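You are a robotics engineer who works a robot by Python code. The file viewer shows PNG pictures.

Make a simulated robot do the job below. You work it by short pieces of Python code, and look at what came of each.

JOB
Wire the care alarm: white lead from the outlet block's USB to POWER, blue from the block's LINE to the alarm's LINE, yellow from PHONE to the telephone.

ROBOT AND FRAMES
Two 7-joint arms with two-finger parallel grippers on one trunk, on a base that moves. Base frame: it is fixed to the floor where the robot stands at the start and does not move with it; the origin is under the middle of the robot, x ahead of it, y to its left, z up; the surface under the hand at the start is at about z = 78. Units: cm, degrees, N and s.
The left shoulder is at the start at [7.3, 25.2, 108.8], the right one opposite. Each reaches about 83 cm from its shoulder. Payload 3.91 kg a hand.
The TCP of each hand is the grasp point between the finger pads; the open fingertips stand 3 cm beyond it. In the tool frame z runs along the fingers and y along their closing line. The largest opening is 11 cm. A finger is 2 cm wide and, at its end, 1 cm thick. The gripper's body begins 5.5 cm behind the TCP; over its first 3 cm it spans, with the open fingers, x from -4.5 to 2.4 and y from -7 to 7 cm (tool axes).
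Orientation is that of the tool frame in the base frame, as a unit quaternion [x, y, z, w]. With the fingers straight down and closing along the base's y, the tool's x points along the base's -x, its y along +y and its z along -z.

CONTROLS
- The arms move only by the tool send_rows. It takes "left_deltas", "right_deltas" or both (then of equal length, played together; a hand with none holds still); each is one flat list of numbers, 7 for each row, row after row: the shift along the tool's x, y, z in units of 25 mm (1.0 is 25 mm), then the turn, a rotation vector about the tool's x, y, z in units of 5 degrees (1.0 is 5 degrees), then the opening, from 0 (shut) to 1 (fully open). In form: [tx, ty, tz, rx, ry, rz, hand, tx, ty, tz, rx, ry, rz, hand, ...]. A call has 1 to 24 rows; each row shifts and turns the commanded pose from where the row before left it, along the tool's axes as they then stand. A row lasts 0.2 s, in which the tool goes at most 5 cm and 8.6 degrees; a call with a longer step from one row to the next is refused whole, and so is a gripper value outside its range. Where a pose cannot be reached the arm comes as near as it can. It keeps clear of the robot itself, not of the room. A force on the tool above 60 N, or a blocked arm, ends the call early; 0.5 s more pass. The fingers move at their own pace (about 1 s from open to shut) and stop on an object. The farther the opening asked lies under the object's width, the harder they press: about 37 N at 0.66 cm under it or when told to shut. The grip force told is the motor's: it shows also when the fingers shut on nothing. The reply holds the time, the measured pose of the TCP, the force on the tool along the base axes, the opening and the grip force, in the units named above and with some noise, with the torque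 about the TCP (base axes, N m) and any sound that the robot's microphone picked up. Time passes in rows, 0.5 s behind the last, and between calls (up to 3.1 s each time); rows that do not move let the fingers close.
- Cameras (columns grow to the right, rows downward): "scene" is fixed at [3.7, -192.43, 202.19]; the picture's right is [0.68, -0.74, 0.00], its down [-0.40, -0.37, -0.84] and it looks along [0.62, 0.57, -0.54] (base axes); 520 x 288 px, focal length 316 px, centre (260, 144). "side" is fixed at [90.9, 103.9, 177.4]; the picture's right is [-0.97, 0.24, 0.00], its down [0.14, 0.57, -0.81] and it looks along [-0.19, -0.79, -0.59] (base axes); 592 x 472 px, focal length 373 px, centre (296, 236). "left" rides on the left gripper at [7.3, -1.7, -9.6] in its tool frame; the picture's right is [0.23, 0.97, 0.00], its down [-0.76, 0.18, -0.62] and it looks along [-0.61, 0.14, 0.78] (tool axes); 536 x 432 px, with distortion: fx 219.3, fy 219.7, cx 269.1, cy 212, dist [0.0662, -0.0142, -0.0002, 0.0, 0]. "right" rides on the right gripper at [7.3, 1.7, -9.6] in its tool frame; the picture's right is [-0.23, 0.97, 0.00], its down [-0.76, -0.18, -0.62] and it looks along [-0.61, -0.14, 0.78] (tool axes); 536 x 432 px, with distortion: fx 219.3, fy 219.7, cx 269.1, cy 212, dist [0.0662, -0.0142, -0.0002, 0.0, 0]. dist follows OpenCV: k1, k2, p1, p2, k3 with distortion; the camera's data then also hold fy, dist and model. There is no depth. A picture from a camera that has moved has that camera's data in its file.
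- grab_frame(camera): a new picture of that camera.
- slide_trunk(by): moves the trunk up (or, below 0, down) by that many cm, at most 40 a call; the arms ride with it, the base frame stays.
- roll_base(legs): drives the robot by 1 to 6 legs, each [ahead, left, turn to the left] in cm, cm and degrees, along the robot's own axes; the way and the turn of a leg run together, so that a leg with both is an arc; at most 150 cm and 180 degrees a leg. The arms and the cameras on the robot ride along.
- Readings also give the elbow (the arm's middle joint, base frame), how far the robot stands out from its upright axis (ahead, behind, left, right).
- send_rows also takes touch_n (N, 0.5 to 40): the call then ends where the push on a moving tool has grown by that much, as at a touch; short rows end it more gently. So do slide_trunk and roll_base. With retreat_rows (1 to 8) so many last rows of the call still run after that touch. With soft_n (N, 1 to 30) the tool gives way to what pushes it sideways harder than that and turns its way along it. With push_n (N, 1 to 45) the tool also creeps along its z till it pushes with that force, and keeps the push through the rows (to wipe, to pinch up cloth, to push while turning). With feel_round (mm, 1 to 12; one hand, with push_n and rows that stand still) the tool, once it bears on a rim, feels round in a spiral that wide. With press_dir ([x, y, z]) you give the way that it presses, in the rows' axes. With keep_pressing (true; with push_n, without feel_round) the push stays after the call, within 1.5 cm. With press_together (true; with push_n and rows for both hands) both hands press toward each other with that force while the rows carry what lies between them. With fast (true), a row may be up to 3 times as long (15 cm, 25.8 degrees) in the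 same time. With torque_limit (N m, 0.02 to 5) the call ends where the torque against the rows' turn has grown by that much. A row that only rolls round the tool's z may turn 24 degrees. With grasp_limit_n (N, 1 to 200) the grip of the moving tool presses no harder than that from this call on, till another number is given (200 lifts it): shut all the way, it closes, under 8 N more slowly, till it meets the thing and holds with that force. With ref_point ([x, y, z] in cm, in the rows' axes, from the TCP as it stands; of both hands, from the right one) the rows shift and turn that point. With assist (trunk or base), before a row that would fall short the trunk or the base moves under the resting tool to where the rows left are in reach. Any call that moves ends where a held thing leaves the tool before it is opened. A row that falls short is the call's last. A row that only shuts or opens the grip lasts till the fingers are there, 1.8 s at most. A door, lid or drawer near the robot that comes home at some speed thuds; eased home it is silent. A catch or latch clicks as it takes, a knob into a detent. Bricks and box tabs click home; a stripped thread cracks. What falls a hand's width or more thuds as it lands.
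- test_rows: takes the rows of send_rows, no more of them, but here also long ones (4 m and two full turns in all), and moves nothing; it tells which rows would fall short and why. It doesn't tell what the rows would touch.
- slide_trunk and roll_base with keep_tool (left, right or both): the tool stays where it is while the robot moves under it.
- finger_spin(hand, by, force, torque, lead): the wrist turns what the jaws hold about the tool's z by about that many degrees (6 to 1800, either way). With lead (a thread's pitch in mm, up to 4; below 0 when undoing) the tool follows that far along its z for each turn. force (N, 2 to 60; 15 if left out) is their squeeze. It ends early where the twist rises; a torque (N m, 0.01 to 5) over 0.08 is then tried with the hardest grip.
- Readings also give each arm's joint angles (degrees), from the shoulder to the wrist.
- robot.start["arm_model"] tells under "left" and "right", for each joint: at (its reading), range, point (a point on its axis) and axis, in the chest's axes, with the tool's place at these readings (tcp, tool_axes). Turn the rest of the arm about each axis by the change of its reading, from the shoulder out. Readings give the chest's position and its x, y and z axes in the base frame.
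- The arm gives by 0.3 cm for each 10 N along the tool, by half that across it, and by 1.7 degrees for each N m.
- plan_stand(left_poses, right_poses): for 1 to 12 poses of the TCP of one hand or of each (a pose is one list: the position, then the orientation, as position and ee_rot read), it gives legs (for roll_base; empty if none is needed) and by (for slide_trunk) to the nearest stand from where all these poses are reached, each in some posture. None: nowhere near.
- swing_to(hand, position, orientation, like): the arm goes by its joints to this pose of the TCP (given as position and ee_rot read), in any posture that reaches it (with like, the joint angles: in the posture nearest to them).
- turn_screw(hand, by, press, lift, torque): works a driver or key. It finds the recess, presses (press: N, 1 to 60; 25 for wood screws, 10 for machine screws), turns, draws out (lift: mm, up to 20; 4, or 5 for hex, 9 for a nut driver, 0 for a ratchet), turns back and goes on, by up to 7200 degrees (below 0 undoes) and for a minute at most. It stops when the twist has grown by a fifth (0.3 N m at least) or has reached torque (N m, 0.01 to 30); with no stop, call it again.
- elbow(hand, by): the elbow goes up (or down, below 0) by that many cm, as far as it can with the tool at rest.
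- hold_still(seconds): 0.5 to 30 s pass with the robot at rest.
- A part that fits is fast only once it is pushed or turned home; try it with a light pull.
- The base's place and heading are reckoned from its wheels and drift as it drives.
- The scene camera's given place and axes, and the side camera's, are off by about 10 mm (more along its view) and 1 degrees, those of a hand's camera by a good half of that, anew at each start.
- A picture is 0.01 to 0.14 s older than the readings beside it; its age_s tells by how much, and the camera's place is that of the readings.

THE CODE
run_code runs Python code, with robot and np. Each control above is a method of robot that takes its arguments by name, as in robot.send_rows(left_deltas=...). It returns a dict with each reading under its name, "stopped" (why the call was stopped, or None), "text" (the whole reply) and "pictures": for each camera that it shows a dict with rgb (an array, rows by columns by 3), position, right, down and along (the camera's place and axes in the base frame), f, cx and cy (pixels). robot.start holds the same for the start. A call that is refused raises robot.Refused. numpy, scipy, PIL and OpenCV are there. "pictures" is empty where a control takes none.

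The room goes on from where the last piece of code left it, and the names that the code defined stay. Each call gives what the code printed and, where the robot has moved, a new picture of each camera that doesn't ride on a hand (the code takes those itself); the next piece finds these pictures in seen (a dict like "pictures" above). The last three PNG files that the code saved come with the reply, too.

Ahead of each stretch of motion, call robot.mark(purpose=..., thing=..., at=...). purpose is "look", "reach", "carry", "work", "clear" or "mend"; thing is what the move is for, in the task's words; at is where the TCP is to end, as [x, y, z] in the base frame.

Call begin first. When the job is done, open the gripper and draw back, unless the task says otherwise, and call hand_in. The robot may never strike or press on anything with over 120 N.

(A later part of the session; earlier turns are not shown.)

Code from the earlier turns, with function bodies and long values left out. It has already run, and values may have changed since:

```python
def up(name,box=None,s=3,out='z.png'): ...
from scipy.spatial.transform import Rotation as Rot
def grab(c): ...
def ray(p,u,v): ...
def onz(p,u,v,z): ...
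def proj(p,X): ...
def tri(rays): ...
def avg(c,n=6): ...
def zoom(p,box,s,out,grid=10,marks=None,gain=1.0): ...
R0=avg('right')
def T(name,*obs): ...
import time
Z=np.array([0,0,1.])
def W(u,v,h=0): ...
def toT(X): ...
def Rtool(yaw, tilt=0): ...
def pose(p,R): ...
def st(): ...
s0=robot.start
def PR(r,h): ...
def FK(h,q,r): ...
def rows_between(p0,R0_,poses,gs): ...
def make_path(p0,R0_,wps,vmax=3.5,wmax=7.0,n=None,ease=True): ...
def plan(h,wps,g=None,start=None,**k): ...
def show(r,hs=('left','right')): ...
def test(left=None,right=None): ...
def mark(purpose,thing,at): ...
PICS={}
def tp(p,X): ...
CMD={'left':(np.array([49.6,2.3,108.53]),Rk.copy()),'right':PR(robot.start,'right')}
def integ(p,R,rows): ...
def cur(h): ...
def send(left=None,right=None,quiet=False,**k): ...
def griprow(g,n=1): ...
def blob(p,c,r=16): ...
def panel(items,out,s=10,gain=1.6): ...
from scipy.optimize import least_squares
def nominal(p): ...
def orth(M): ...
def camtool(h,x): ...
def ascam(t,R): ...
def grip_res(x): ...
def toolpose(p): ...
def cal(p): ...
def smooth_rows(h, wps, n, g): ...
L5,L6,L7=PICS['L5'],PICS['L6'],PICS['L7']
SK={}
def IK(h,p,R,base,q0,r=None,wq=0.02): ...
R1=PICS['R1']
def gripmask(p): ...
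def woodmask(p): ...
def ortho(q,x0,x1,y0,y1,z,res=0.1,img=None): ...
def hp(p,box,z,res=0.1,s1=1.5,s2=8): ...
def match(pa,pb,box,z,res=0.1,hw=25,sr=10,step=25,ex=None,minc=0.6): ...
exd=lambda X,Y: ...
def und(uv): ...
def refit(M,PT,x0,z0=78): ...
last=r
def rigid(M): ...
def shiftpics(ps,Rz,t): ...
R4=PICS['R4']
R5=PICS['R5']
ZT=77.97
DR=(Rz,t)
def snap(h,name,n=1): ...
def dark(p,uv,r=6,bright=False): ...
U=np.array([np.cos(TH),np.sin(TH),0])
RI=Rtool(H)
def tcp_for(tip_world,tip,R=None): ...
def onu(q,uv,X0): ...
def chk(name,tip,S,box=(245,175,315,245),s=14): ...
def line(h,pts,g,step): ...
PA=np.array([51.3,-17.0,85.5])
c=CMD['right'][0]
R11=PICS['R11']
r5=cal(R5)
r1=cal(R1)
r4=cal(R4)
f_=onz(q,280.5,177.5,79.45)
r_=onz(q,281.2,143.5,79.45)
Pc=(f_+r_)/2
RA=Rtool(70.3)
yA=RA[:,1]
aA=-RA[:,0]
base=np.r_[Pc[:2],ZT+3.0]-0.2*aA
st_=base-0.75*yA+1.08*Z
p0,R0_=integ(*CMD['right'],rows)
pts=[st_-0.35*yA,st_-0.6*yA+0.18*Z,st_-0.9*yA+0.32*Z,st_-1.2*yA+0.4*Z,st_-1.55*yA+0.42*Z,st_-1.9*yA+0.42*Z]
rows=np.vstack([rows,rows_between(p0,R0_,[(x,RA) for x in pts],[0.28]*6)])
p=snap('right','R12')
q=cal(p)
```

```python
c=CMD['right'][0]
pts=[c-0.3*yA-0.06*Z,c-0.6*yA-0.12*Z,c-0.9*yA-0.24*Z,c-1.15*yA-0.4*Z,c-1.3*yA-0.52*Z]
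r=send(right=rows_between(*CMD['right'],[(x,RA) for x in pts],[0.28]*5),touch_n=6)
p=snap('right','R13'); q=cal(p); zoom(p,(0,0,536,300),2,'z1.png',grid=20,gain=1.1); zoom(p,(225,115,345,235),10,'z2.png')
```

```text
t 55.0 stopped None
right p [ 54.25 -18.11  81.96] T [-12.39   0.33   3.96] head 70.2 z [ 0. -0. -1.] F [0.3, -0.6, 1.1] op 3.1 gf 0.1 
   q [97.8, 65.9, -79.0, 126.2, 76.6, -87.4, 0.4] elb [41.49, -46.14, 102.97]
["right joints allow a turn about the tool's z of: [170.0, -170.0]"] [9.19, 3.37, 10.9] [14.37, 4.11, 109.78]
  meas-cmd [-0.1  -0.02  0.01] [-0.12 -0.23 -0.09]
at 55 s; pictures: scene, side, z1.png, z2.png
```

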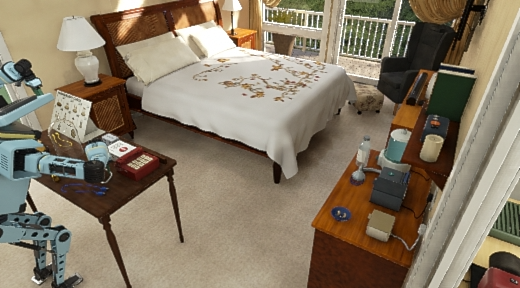

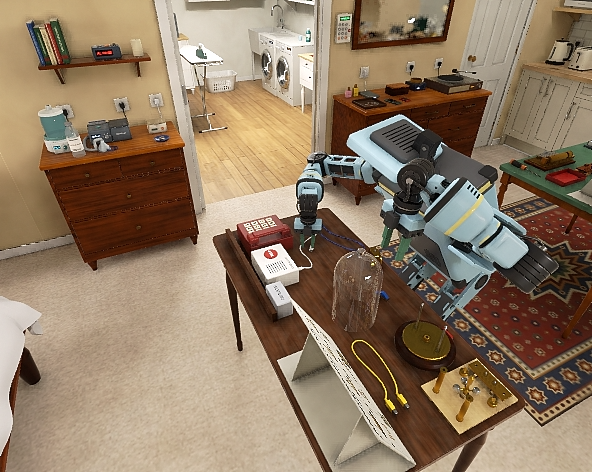

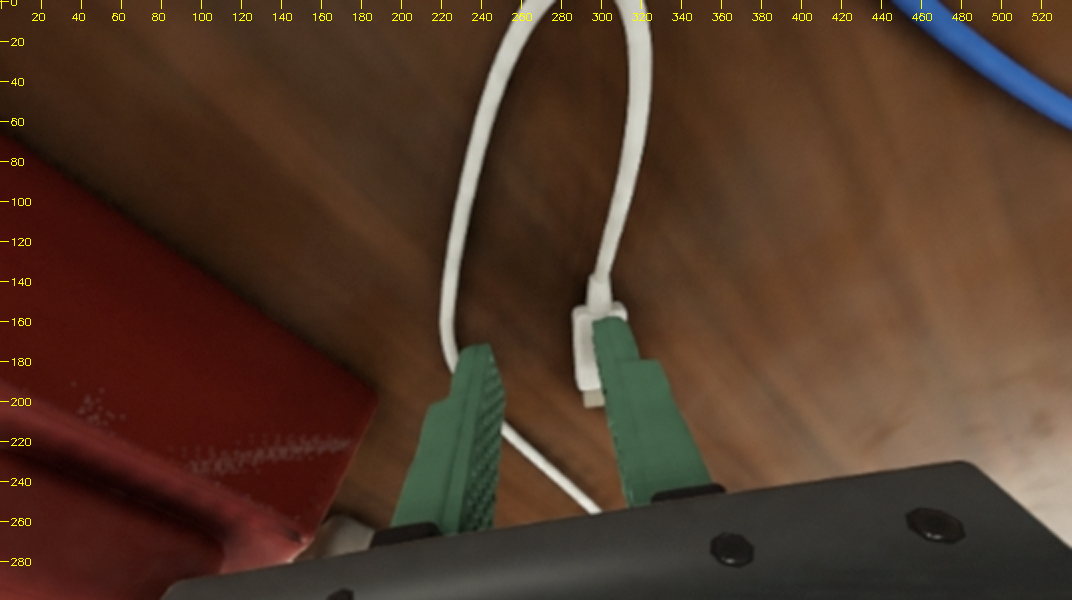

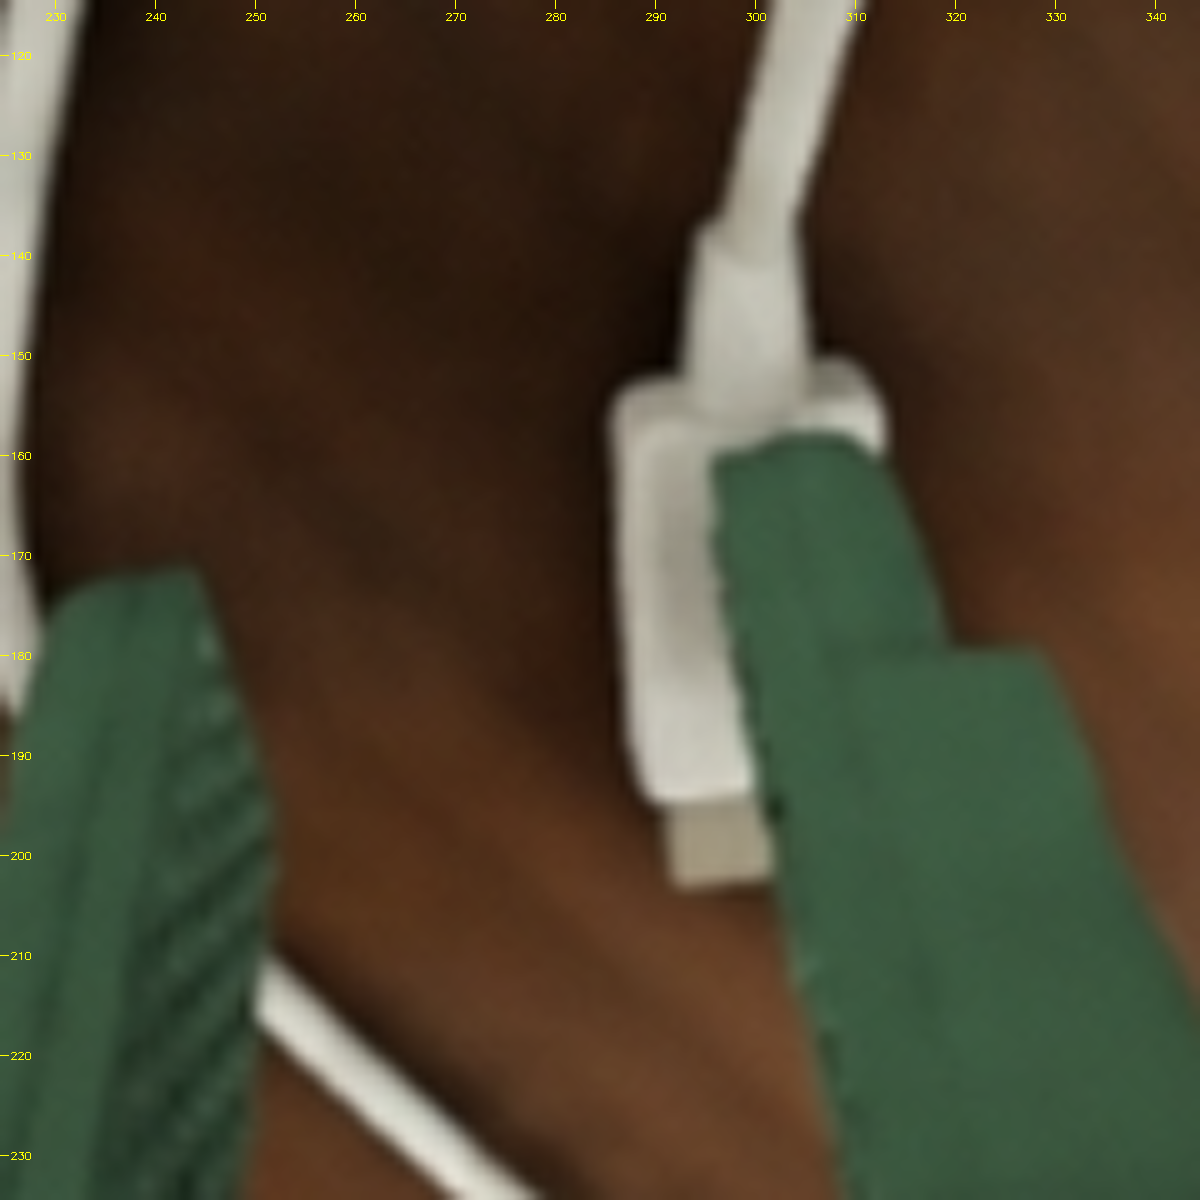

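```python
R13=PICS['R13']; q=cal(R13)
a=onz(q,286.2,160,ZT+0.9); b=onz(q,288.5,192,ZT+0.9); c2_=onz(q,313,157,ZT+0.9); d=b-a; hA=np.degrees(np.arctan2(d[1],d[0])); RA=Rtool(hA); yA=RA[:,1]; aA=-RA[:,0]
rear=onz(q,290,156.5,ZT+1.0); front=onz(q,293,194.7,ZT+1.0); tipf=onz(q,296,203,ZT+0.75)
print(hA,(c2_-a)@yA,(front-rear)@aA,(tipf-front)@aA)
Pc=a+yA*((c2_-a)@yA)/2; Pc+=aA*((rear-Pc)@aA+1.15)
GA=np.r_[Pc[:2],ZT+3.03]; print(GA)
mark('reach','white lead, its USB plug',GA)
c=CMD['right'][0]
rows=smooth_rows('right',[(c+[0,0,0.35]+0.2*yA,CMD['right'][1]),(GA+[0,0,1.3],RA)],5,0.29)
r=send(right=rows)
p=snap('right','R14'); q=cal(p); zoom(p,(225,115,345,235),10,'z2.png',marks=proj(q,[np.r_[Pc[:2],ZT+1]]))
```

```text
64.14051515581096 1.6548240987573986 2.829395727648273 0.9248641826222826
[ 52.54 -17.57  81.  ]
t 56.3 stopped None
right p [ 52.53 -17.62  82.27] T [-14.     1.13   4.27] head 64.0 z [ 0. -0. -1.] F [-0.5, 0.8, -0.6] op 3.1 gf 0.0 
   q [97.2, 66.2, -78.5, 130.0, 76.2, -88.4, 9.9] elb [41.18, -46.07, 103.18]
["right joints allow a turn about the tool's z of: [160.0, -180.0]"] [9.19, 3.36, 11.0] [14.37, 4.11, 109.78]
  meas-cmd [-0.01 -0.05 -0.03] [-0.13 -0.22 -0.13]
at 56 s; pictures: scene, side, z2.png
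```

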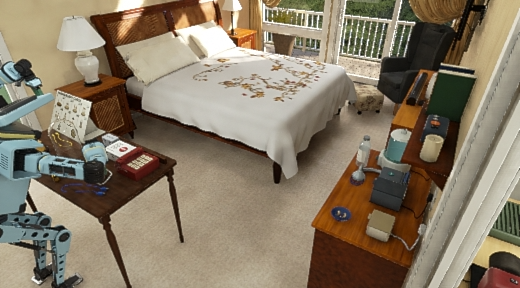

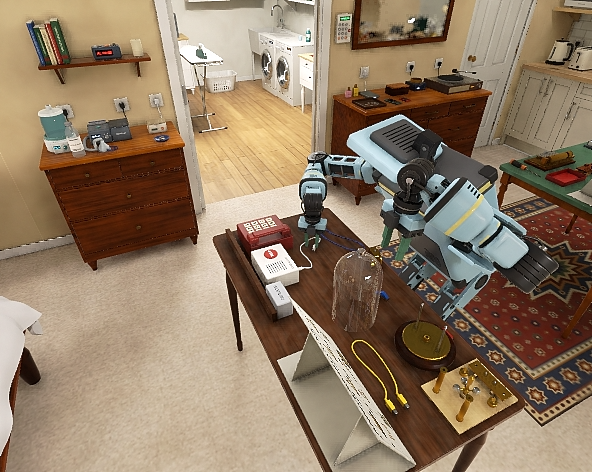

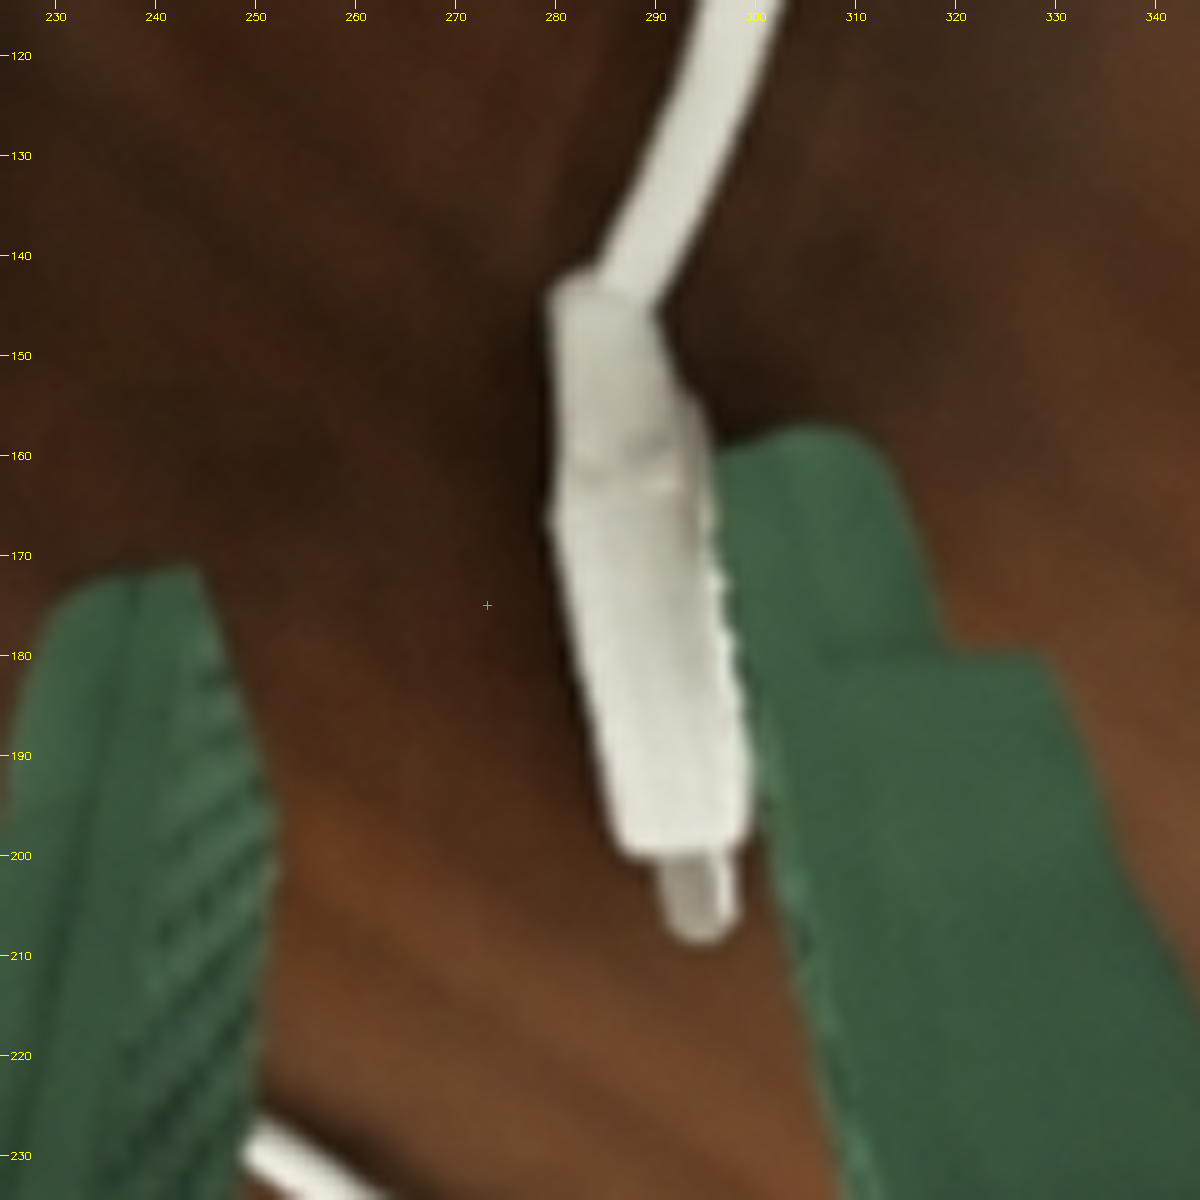

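```python
zoom(R1,(95,38,195,138),12,'z1.png',gain=1.2)
zoom(L7,(430,115,500,170),18,'z2.png',gain=1.0)
zoom(PICS['R10'],(100,190,240,260),9,'z3.png',gain=1.5)
```

```text
at 56 s; pictures: z1.png, z2.png, z3.png
```

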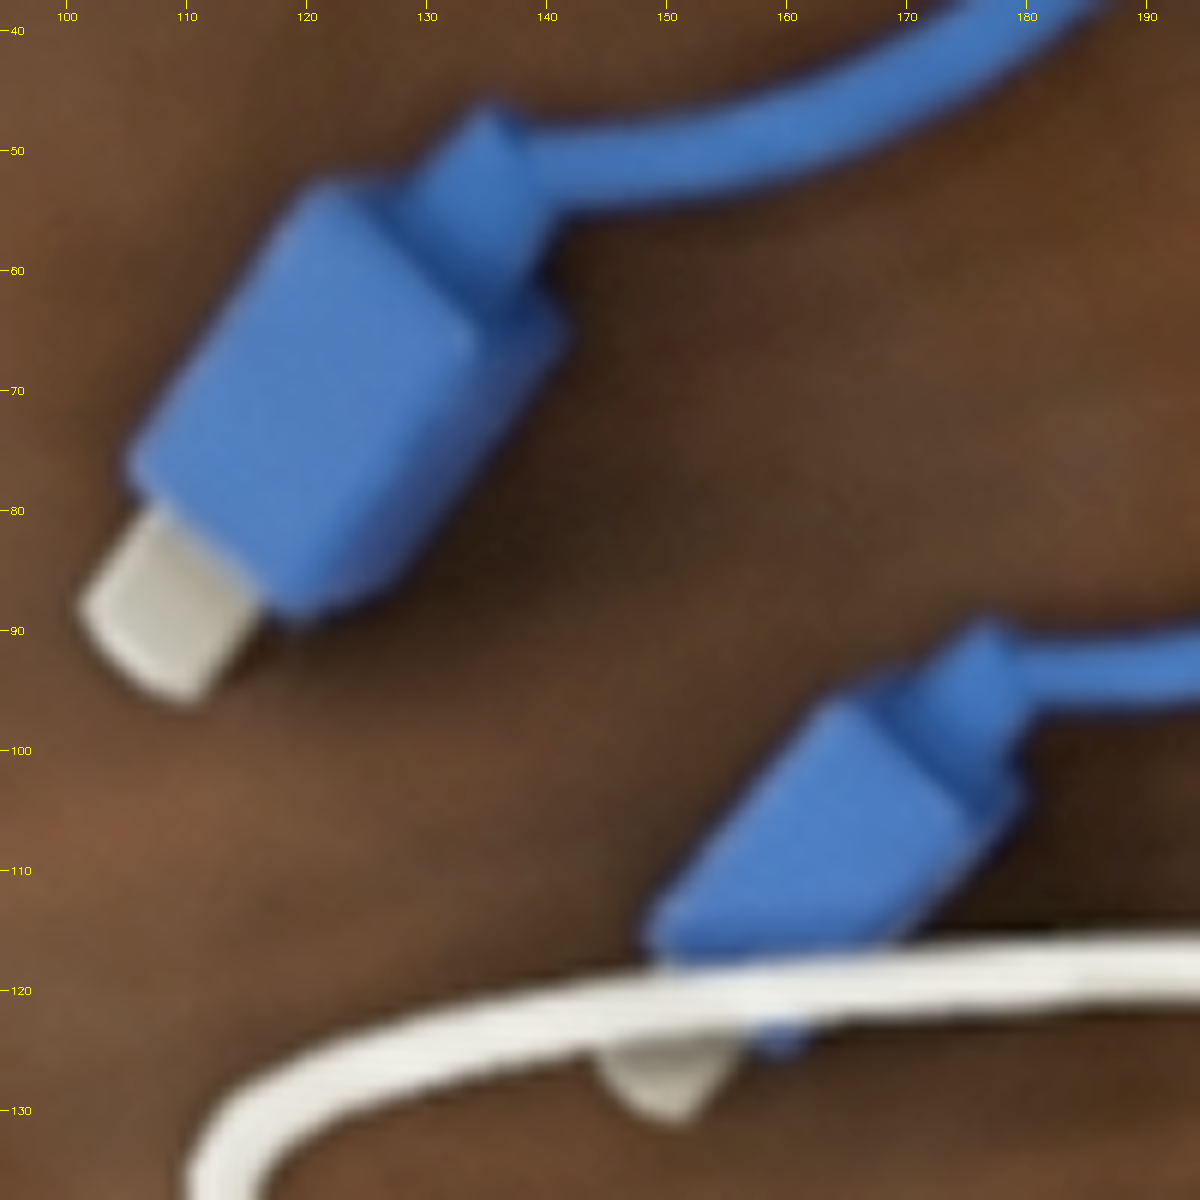

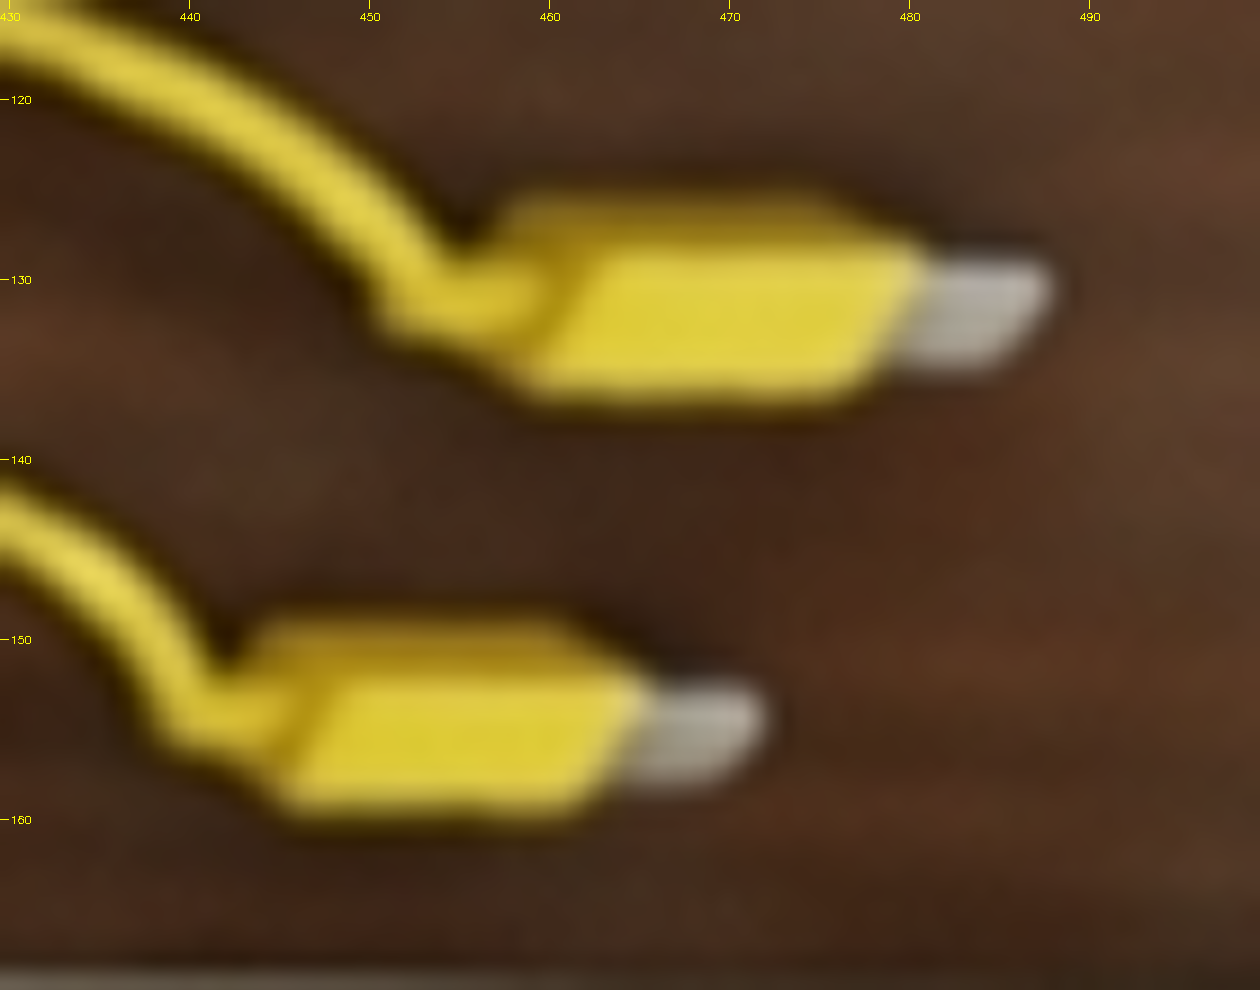

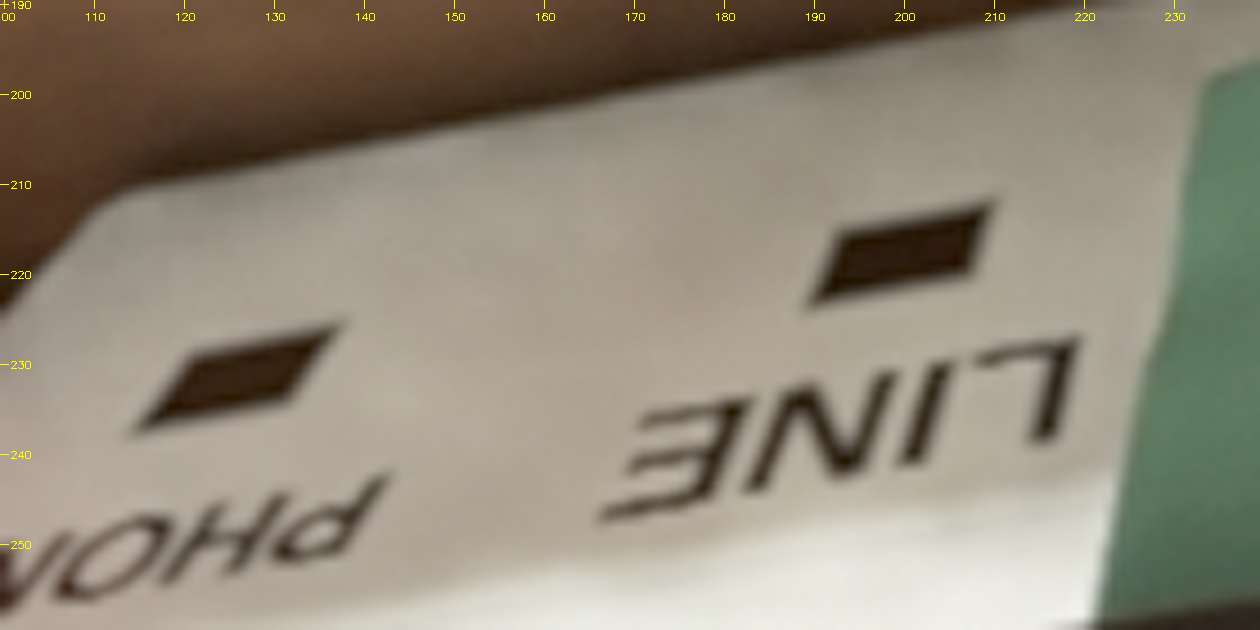

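```python
q=cal(PICS['R10'])
for cs in ([(192.8,215),(210,211.5),(207.5,220),(189.3,223.7)],[(120.8,229),(138,225.3),(131.7,234.3),(114,238)]):
    print([toT(onu(q,c,SK['LINE'])) for c in cs])
r1=cal(R1); r0=cal(R0)
def rect(q,cs,z):
    P=[onz(q,*c,z) for c in cs]; a=(P[1]-P[0]+P[2]-P[3])/2; a/=np.linalg.norm(a); n=np.cross(Z,a)
    print('len',((P[1]-P[0]+P[2]-P[3])/2)@a,'wid',((P[3]-P[0]+P[2]-P[1])/2)@n,'head',np.degrees(np.arctan2(a[1],a[0])),'c',np.mean(P,0))
rect(r1,[(121.5,52),(104.7,76.5),(119,90),(135.2,65.5)],ZT+1.4)
rect(r1,[(164.7,95),(148,115.5),(159.5,126),(175.7,106)],ZT+1.6)
# heights: the lower rear corner on the table against the upper one
for top,bot in (((135.2,65.5),(142,64.7)),((175.7,106),(180.3,103.5))):
    b=onz(r1,*bot,ZT+0.05); o,d=ray(r1,*top); X,e=tri([(o,d),(b,Z)]); print('height',X[2]-ZT,e)
c7=cal(L7)
rect(c7,[(462.5,128.3),(481.3,128),(476.5,136.7),(458,137)],ZT+1.4)
rect(c7,[(448,152.3),(465.7,152.2),(461.3,159.8),(444.5,160)],ZT+1.6)
print('tips', np.linalg.norm(onz(r1,107.8,79.3,ZT+1.1)-onz(r1,116.3,87.5,ZT+1.1)))
```

```text
[array([0.05, 8.43, 3.1 ]), array([0.05, 9.74, 3.07]), array([0.05, 9.74, 4.01]), array([0.05, 8.43, 4.04])]
[array([0.05, 2.82, 3.13]), array([0.05, 4.15, 3.08]), array([0.05, 4.13, 4.01]), array([0.05, 2.82, 4.06])]
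len 2.80901848393894 wid 1.2043675149343898 head -52.53785079611481 c [ 44.13 -32.92  79.37]
len 2.775056878247263 wid 1.1941587424273157 head -51.66763454170584 c [ 47.25 -30.41  79.57]
height 1.3188729611832883 [np.float64(0.024791117097917207), np.float64(0.024791117097907968)]
height 1.3338007558402012 [np.float64(0.03462687976523147), np.float64(0.03462687976523416)]
len 2.8687012885568084 wid -1.3915244329623606 head 102.5519298674258 c [48.21 55.74 79.37]
len 2.8463411406616546 wid -1.4101515035990726 head 102.42759270075138 c [52.12 56.36 79.57]
tips 0.7633912988122332
at 56 s; pictures: none, as the robot has not moved
```

```python
DOME_HOME=DR[0]@np.array([49.93,2.49,106.2])+DR[1]; DOME_PARK=DR[0]@np.array([49.35,22.35,106.2])+DR[1]; print(DOME_HOME,DOME_PARK,toT(DOME_HOME),toT(DOME_PARK))
DOME=DOME_PARK.copy()
def IKn(h,p,R,q0,r=None,wq=0.001,elbow_z=None):
    r=r or last; m=s0['arm_model'][h]; lo,hi=np.array(m['range']).T
    def f(q):
        P,Rt=FK(h,q,r); e=np.r_[P[-1]-p,np.degrees(Rot.from_matrix(Rt@R.T).as_rotvec())*0.3,wq*(q-q0)]
        return e if elbow_z is None else np.r_[e,0.05*(P[3][2]-elbow_z)]
    s=least_squares(f,np.clip(q0,lo+1,hi-1),bounds=(lo,hi)); P,Rt=FK(h,s.x,r)
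    return s.x,np.linalg.norm(s.fun[:6]),P
def d_dome(X,D=None):
    D=DOME if D is None else D
    X=np.atleast_2d(X); rr=np.hypot(X[:,0]-D[0],X[:,1]-D[1]); z=X[:,2]
    d=np.where(z<97.3,rr-7.9,np.hypot(rr,z-97.3)-7.9); return np.minimum(d,np.hypot(rr,z-106.2)-1.4)
def armpts(h,q,r=None,op=5):
    P,R=FK(h,q,r or last); S=[]
    for a,b,rad in ((P[1],P[3],6.5),(P[3],P[5],6),(P[5],P[6],5)):
        for t in np.linspace(0,1,9): S.append(np.r_[a+(b-a)*t,rad])
    sy=-1 if h=='left' else 1
    for x in (-3,1):
        for y in (-5.5,0,5.5): S.append(np.r_[P[-1]+R@[x,y,-7],1.8])
    S.append(np.r_[P[-1]+R@[8,1.7*sy,-10.5],3])
    for y in (-1,1):
        for z in (2.3,0,-3): S.append(np.r_[P[-1]+R@[0,y*(op/2+.6),z],1.1])
    return np.array(S)
def d_head(X,r=None):
    r=r or last; bx,by,bh=r['robot x, y, heading']; Rb=Rot.from_euler('z',bh,degrees=True).as_matrix()
    Y=(np.atleast_2d(X)-[bx,by,0])@Rb; lo=np.array([8,-17,122+r['chest position'][2]-109.7]);hi=np.array([34,12,135+r['chest position'][2]-109.7])
    return np.linalg.norm(np.maximum(np.maximum(lo-Y,Y-hi),0),axis=1)
def clear(h,q,r=None,op=5):
    S=armpts(h,q,r,op); return dict(dome=round(float((d_dome(S[:,:3])-S[:,3]).min()),1),head=round(float((d_head(S[9:,:3],r)-S[9:,3]).min()),1),table=round(float((S[:,2]-S[:,3]-78).min()),1))
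def Rplug(head,pitch):
    # right tool frame when the held plug points along heading/pitch
    return Rtool(head,pitch)
def Rleft(Rr,spin):
    a=-Rr[:,0]; z=-a; x=-Rr[:,2]; y=np.cross(z,x); return np.array([x,y,z]).T@Rot.from_euler('z',spin,degrees=True).as_matrix()
qL=np.array(last['left_joint angles']); qR=np.array(last['right_joint angles'])
print(qL,clear('left',qL))
for Ph,head,pitch in [((50,-17,92),110,30),((50,-18,92),90,25),((52,-20,93),75,25),((50,-20,95),90,15),((48,-20,92),90,35)]:
    Rr=Rplug(head,pitch); a=-Rr[:,0]; Ph=np.array(Ph,float)
    qr,e,P=IKn('right',Ph-Rr@[0,0,2.2],Rr,qR); print(Ph,head,pitch,'R',qr.round(0),round(e,2),clear('right',qr))
    for sp in (0,90,-90):
        ql,e,P=IKn('left',Ph+a*(1.7+3.15),Rleft(Rr,sp),np.array([120,20,-80,100,100,-30,60.+sp]),elbow_z=118); print('    L',sp,ql.round(0),round(e,2),P[3].round(0),clear('left',ql))
```

```text
[ 49.64   2.33 106.2 ] [ 49.17  22.19 106.2 ] [-13.24  21.27  28.2 ] [-10.11  40.89  28.2 ]
[ 156.2   48.3  -83.6  102.5  115.4 -111.5   60.5] {'dome': 12.6, 'head': 8.0, 'table': 24.3}
[ 50. -17.  92.] 110 30 R [101.  82. -65. 128. 115. -78. -55.] 0.0 {'dome': 29.3, 'head': 18.6, 'table': 12.8}
    L 0 [ 156.  -14. -125.  110.  164.   22.  147.] 0.05 [ 40.  24. 126.] {'dome': 6.0, 'head': -6.0, 'table': 14.2}
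    L 90 [ 135.   -3. -110.  110.   28.  -26.  172.] 0.02 [ 44.  31. 116.] {'dome': 0.5, 'head': 4.0, 'table': 11.5}
    L -90 [ 138.   -4. -112.  110.   22.  -24.    1.] 0.0 [ 43.  30. 118.] {'dome': 1.7, 'head': 2.4, 'table': 11.5}
[ 50. -18.  92.] 90 25 R [105.  87. -68. 135. 106. -73. -32.] 0.0 {'dome': 31.2, 'head': 17.3, 'table': 12.8}
    L 0 [ 131.   -2. -112.   97.  164.   -6.  112.] 0.03 [ 44.  32. 114.] {'dome': -3.1, 'head': 6.7, 'table': 14.0}
    L 90 [ 131.   -2. -112.   97.  164.   -6.   22.] 0.03 [ 44.  32. 114.] {'dome': -3.1, 'head': 6.7, 'table': 11.2}
    L -90 [ 131.   -2. -112.   97.  164.   -6. -158.] 0.03 [ 44.  32. 114.] {'dome': -3.1, 'head': 6.7, 'table': 11.2}
[ 52. -20.  93.] 75 25 R [107.  90. -69. 135. 103. -72. -20.] 0.0 {'dome': 32.3, 'head': 18.3, 'table': 13.8}
    L 0 [ 124.   -8. -105.   75.  164.  -34.  102.] 0.04 [ 45.  28. 110.] {'dome': -4.7, 'head': 8.2, 'table': 15.0}
    L 90 [ 124.   -8. -105.   75.  164.  -34.   12.] 0.04 [ 45.  28. 110.] {'dome': -4.7, 'head': 8.2, 'table': 12.2}
    L -90 [ 124.   -8. -105.   75.  164.  -34. -168.] 0.04 [ 45.  28. 110.] {'dome': -4.7, 'head': 8.2, 'table': 12.2}
[ 50. -20.  95.] 90 15 R [109.  83. -63. 135. 106. -88. -26.] 0.0 {'dome': 32.6, 'head': 14.2, 'table': 15.8}
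    L 0 [ 122.   -0. -104.   96.  164.   -5.  104.] 0.06 [ 45.  32. 109.] {'dome': -4.9, 'head': 10.6, 'table': 15.4}
    L 90 [ 122.   -0. -104.   96.  164.   -5.   14.] 0.06 [ 45.  32. 109.] {'dome': -4.9, 'head': 10.6, 'table': 13.0}
    L -90 [ 122.   -0. -104.   96.  164.   -5. -166.] 0.06 [ 45.  32. 109.] {'dome': -4.9, 'head': 10.6, 'table': 13.0}
[ 48. -20.  92.] 90 35 R [109.  98. -78. 136. 116. -64. -47.] 0.0 {'dome': 33.2, 'head': 22.3, 'table': 12.8}
    L 0 [ 139.   -9. -112.   96.  126.  -10.  160.] 0.0 [ 43.  27. 118.] {'dome': 2.5, 'head': 0.9, 'table': 14.4}
    L 90 [ 138.   -8. -111.   96.  122.  -11.   73.] 0.0 [ 43.  28. 118.] {'dome': 2.1, 'head': 1.4, 'table': 11.8}
    L -90 [ 138.   -8. -111.   96.  122.  -11. -107.] 0.0 [ 43.  28. 118.] {'dome': 2.1, 'head': 1.4, 'table': 11.8}
at 56 s; pictures: none, as the robot has not moved
```

```python
Sd=grab('side'); Cd=grab('scene')
zoom(Sd,(290,100,570,340),5,'z1.png',gain=1.2); zoom(Cd,(0,50,130,210),8,'z2.png',gain=1.2)
Lx=snap('left','L9'); zoom(Lx,(0,0,536,300),2,'z3.png',grid=20)
```

```text
at 56 s; pictures: z1.png, z2.png, z3.png
```

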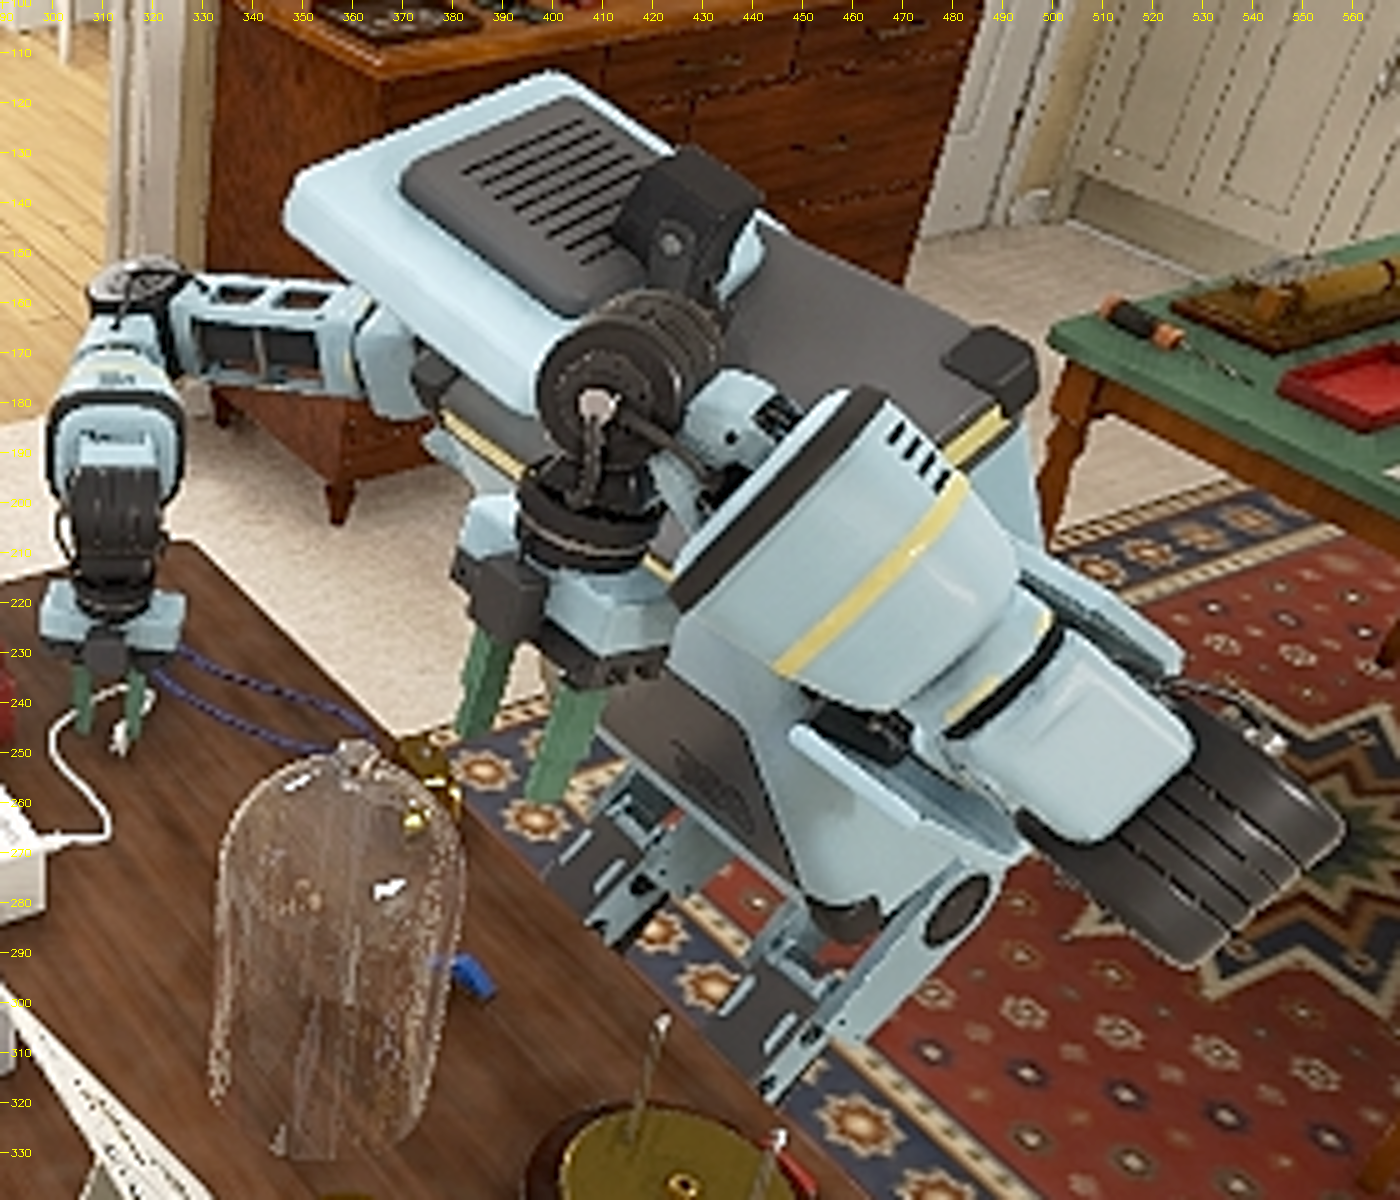

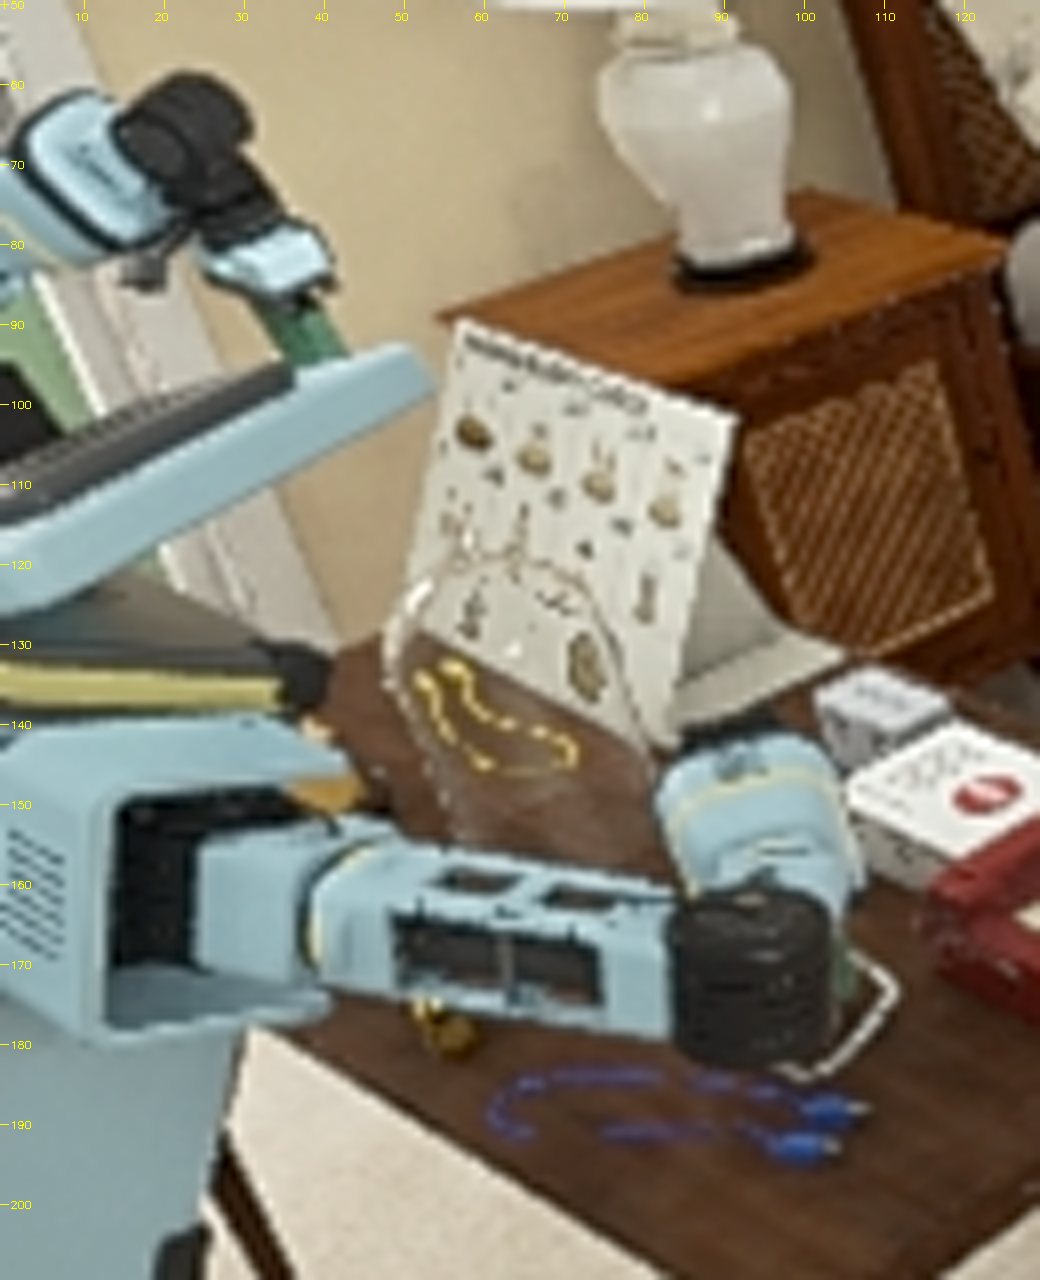

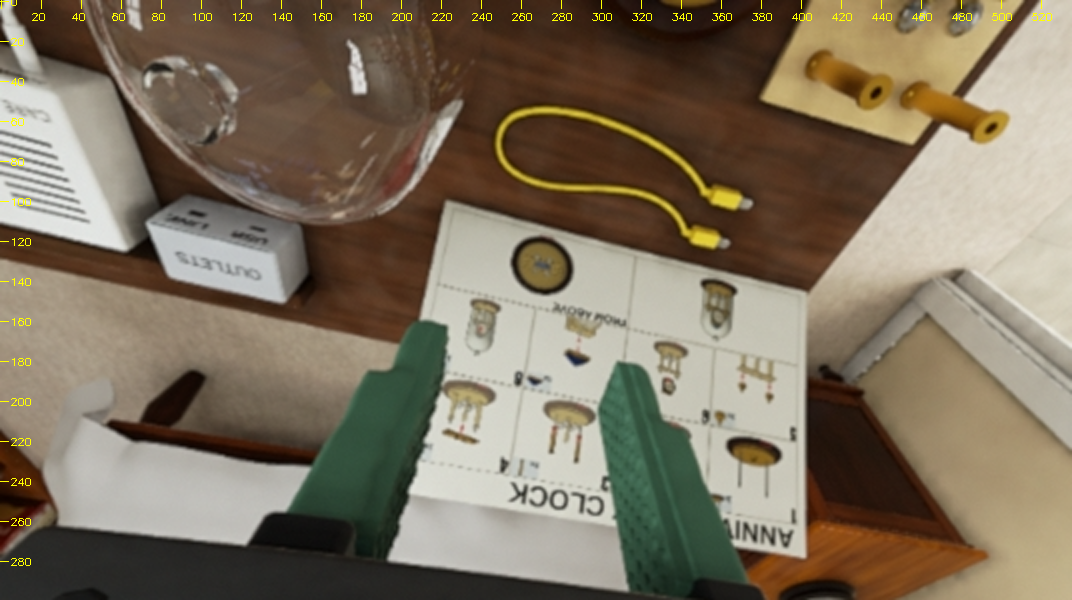

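```python
FR=T('FR',(Sd,347,143),(Cd,53.5,98.5)); FL=onz(Sd,394,182,FR[2]); RRc=T('RR',(Sd,399,115),(Cd,-5,119)); print(FL,np.linalg.norm(FL-FR))
# side camera bias at this height, from the left fingertips
pL_,RL_=PR(last,'left'); print(proj(Sd,[pL_+RL_@[0,y,3] for y in(-3,3)]),'seen (383,247),(398,259)')
Rb=Rot.from_euler('z',10.95,degrees=True).as_matrix(); print((np.array([FR,FL,RRc])-[9.19,3.37,0])@Rb)
```

```text
FR [ 45.16  -6.06 130.28] [1.48 1.48]
RR [ 17.99 -21.92 133.52] [2.75 2.75]
[ 43.97  22.98 130.28] 29.073415994443142
[[387.46 248.36]
 [401.59 261.47]] seen (383,247),(398,259)
[[ 33.52 -16.1  130.28]
 [ 37.87  12.65 130.28]
 [  3.83 -26.51 133.52]]
at 56 s; pictures: none, as the robot has not moved
```

```python
def d_head(X,r=None):
    r=r or last; bx,by,bh=r['robot x, y, heading']; Rb=Rot.from_euler('z',bh,degrees=True).as_matrix(); dz=r['chest position'][2]-109.7
    Y=(np.atleast_2d(X)-[bx,by,0])@Rb
    bd=lambda lo,hi: np.linalg.norm(np.maximum(np.maximum(np.array(lo)-Y,Y-np.array(hi)),0),axis=1)
    return np.minimum(bd([5,-16,126+dz],[36,16,135+dz]),bd([-10,-17,95+dz],[20,17,120+dz]))
import itertools
def fastFK(h,q,r): return FK(h,q,r)
def evalpose(Ph,head,pitch,sps=(0,90),ez=None,verbose=False):
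    Rr=Rplug(head,pitch); a=-Rr[:,0]; Ph=np.array(Ph,float)
    qr,er,P=IKn('right',Ph-Rr@[0,0,2.2],Rr,qR); cr=clear('right',qr); best=None
    for z in ([104,110,116,122] if ez is None else [ez]):
        ql,el,P=IKn('left',Ph+a*4.85,Rleft(Rr,-90),np.array([135,5,-100,105,40,-25,0.]),elbow_z=z); cl=clear('left',ql,op=2)
        sc=min(cl['dome'],cl['head'],cr['head'])-10*(el+er)
        if best is None or sc>best[0]: best=(sc,Ph,head,pitch,qr.round(0),ql.round(0),P[3].round(0),cl,cr)
    return best
t0=time.time(); res=[]
for x,y,z,head,pitch in itertools.product((44,52),(-16,-4),(100,108),(100,130,160),(0,25)):
    res.append(evalpose((x,y,z),head,pitch))
print(time.time()-t0)
for b in sorted(res,key=lambda b:-b[0])[:12]: print(*b)
```

```text
24.885689973831177
3.3795343417160795 [ 52.  -4. 108.] 100 25 [121.  48. -54. 118. 114. -97. -12.] [134.  26. -87. 114. 109. -28. -95.] [ 39.  47. 116.] {'dome': 4.5, 'head': 3.4, 'table': 24.3} {'dome': 19.3, 'head': 3.4, 'table': 24.3}
2.8925133352943275 [ 44. -16. 100.] 100 25 [113.  84. -57. 141. 122. -84. -28.] [134.   5. -98. 119.  44. -24. -29.] [ 43.  35. 116.] {'dome': 2.9, 'head': 4.9, 'table': 20.2} {'dome': 28.8, 'head': 9.1, 'table': 20.8}
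2.382920320044509 [ 52. -16. 108.] 100 25 [ 117.   68.  -50.  119.  122. -101.  -28.] [133.   6. -86. 102.  91. -28. -77.] [ 43.  36. 116.] {'dome': 4.1, 'head': 2.4, 'table': 24.3} {'dome': 30.5, 'head': 13.1, 'table': 24.3}
2.2847707874012135 [ 44. -16. 108.] 100 0 [ 133.   58.  -57.  133.  127. -115.   -4.] [ 134.    8. -102.  123.  -28.  -26.   37.] [ 43.  37. 116.] {'dome': 2.3, 'head': 4.9, 'table': 22.7} {'dome': 29.9, 'head': 3.6, 'table': 24.3}
1.9943658225773184 [ 52.  -4. 108.] 130 25 [ 117.   41.  -52.  108.  120. -107.  -40.] [133.  19. -82. 129.  49. -56. -22.] [ 41.  43. 116.] {'dome': 7.5, 'head': 2.0, 'table': 24.3} {'dome': 17.9, 'head': 5.2, 'table': 24.3}
1.9930679168408074 [ 44.  -4. 100.] 100 25 [113.  55. -57. 140. 109. -85.  -2.] [ 147.   24. -113.  133.   21.   -9.   -6.] [ 37.  46. 122.] {'dome': 2.0, 'head': 5.7, 'table': 20.2} {'dome': 16.8, 'head': 3.7, 'table': 20.8}
1.9913245352353623 [ 44. -16. 108.] 100 25 [120.  76. -47. 133. 131. -96. -20.] [121.   4. -74. 117.  68. -45. -57.] [ 44.  35. 110.] {'dome': 2.2, 'head': 2.0, 'table': 24.3} {'dome': 30.1, 'head': 9.1, 'table': 24.3}
1.8947221177810332 [ 52. -16. 100.] 130 25 [ 106.   66.  -53.  117.  120. -103.  -61.] [134.  -4. -96. 116.  31. -55.  -3.] [ 44.  30. 116.] {'dome': 3.3, 'head': 1.9, 'table': 20.2} {'dome': 27.6, 'head': 15.3, 'table': 20.8}
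1.8942871672878003 [ 52. -16. 108.] 130 25 [ 114.   60.  -47.  111.  126. -113.  -53.] [133.  -3. -82. 113.  45. -61. -18.] [ 44.  31. 116.] {'dome': 5.0, 'head': 1.9, 'table': 24.3} {'dome': 29.0, 'head': 13.1, 'table': 24.3}
1.7754211255670505 [ 52. -16. 108.] 100 0 [ 135.   57.  -68.  119.  116. -115.  -19.] [ 146.    3. -116.  108.  -65.  -29.   85.] [ 42.  34. 122.] {'dome': 1.8, 'head': 1.8, 'table': 22.7} {'dome': 30.6, 'head': 5.4, 'table': 24.3}
1.5952350094899603 [ 52.  -4. 100.] 130 25 [ 109.   46.  -56.  115.  113. -100.  -45.] [134.  18. -99. 132.  30. -50.  -6.] [ 41.  43. 116.] {'dome': 1.6, 'head': 4.1, 'table': 20.2} {'dome': 15.8, 'head': 7.4, 'table': 20.8}
0.7925136413373972 [ 52. -16. 100.] 100 25 [109.  75. -56. 126. 116. -90. -34.] [ 146.    1. -112.  104.   30.   -2.   -7.] [ 42.  33. 122.] {'dome': 3.7, 'head': 0.8, 'table': 20.2} {'dome': 29.2, 'head': 15.2, 'table': 20.8}
at 56 s; pictures: none, as the robot has not moved
```

```python
from scipy.optimize import minimize
def d_head(X,r=None):
    r=r or last; bx,by,bh=r['robot x, y, heading']; Rb=Rot.from_euler('z',bh,degrees=True).as_matrix(); dz=r['chest position'][2]-109.7
    Y=(np.atleast_2d(X)-[bx,by,0])@Rb
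    bd=lambda lo,hi: np.linalg.norm(np.maximum(np.maximum(np.array(lo)-Y,Y-np.array(hi)),0),axis=1)
    return np.minimum(bd([5,-16,127+dz],[35.5,15,135+dz]),bd([-10,-17,98+dz],[19,17,120+dz]))
def clr(h,q,op):
    S=armpts(h,q,last,op); return d_dome(S[:,:3])-S[:,3], d_head(S[9:,:3])-S[9:,3], S[:,2]-S[:,3]-88
def opt(Ph,head,pitch,ql0,qr0):
    lo,hi=np.array(s0['arm_model']['left']['range']).T
    def geo(x):
        Rr=Rplug(x[3],x[4]); return x[:3],Rr,-Rr[:,0]
    def eq(x):
        Ph,Rr,a=geo(x); P,Rt=FK('left',x[5:12],last); P2,Rt2=FK('right',x[12:19],last)
        return np.r_[P[-1]-(Ph+a*4.85),20*Rot.from_matrix(Rt@Rleft(Rr,-90).T).as_rotvec(),P2[-1]-(Ph-Rr@[0,0,2.2]),20*Rot.from_matrix(Rt2@Rr.T).as_rotvec()]
    def ineq(x):
        q2=x[5:12].copy(); q2[6]+=90
        return np.r_[np.concatenate(clr('left',x[5:12],2)+clr('left',q2,2)+clr('right',x[12:19],3))-x[19],32-np.linalg.norm(x[:3]-[59.6,-2.6,81.6]),abs(x[10])-20]
    Rr=Rplug(head,pitch); ql,_,_=IKn('left',np.array(Ph)-Rr[:,0]*4.85,Rleft(Rr,-90),ql0); qr,_,_=IKn('right',np.array(Ph)-Rr@[0,0,2.2],Rr,qr0)
    x0=np.r_[Ph,head,pitch,ql,qr,0]
    b=[(35,65),(-25,15),(92,115),(40,170),(0,60)]+list(zip(lo+8,hi-6))*2+[(None,None)]
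    s=minimize(lambda x:-x[19],x0,method='SLSQP',bounds=b,constraints=[dict(type='eq',fun=eq),dict(type='ineq',fun=ineq)],options=dict(maxiter=120,eps=1e-3))
    x=s.x; print(round(x[19],1),x[:5].round(1),'L',x[5:12].round(0),FK('left',x[5:12],last)[0][[3,5]].round(0).tolist(),'R',x[12:19].round(0),np.abs(eq(x)).max().round(2)); return x
t0=time.time()
xs=[opt((52,-4,108),100,25,np.array([134,26,-87,114,109,-28,-95.]),qR),opt((44,-16,100),100,25,np.array([134,5,-98,119,44,-24,-29.]),qR),opt((50,-10,100),130,35,np.array([134,5,-98,119,44,-44,-29.]),qR)]
print(time.time()-t0)
```

```text
11.6 [ 65.   12.5 109.3  91.5  48. ] L [ 125.   18.  -62.   68.  113.  -89. -132.] [[42.0, 43.0, 113.0], [65.0, 28.0, 127.0]] R [112.  25. -50.  89.  96. -80. -18.] 0.0
6.0 [ 45.2  -5.7 102.9 108.3  30.5] L [132.  22. -87. 131.  64. -38. -44.] [[40.0, 45.0, 115.0], [39.0, 14.0, 115.0]] R [116.  60. -57. 134. 119. -83. -20.] 0.0
6.0 [ 45.2  -5.7 102.9 108.3  30.5] L [132.  22. -87. 131.  64. -38. -44.] [[40.0, 45.0, 115.0], [39.0, 14.0, 115.0]] R [110.  58. -50. 134. 118. -87. -18.] 0.0
24.791455507278442
at 56 s; pictures: none, as the robot has not moved
```

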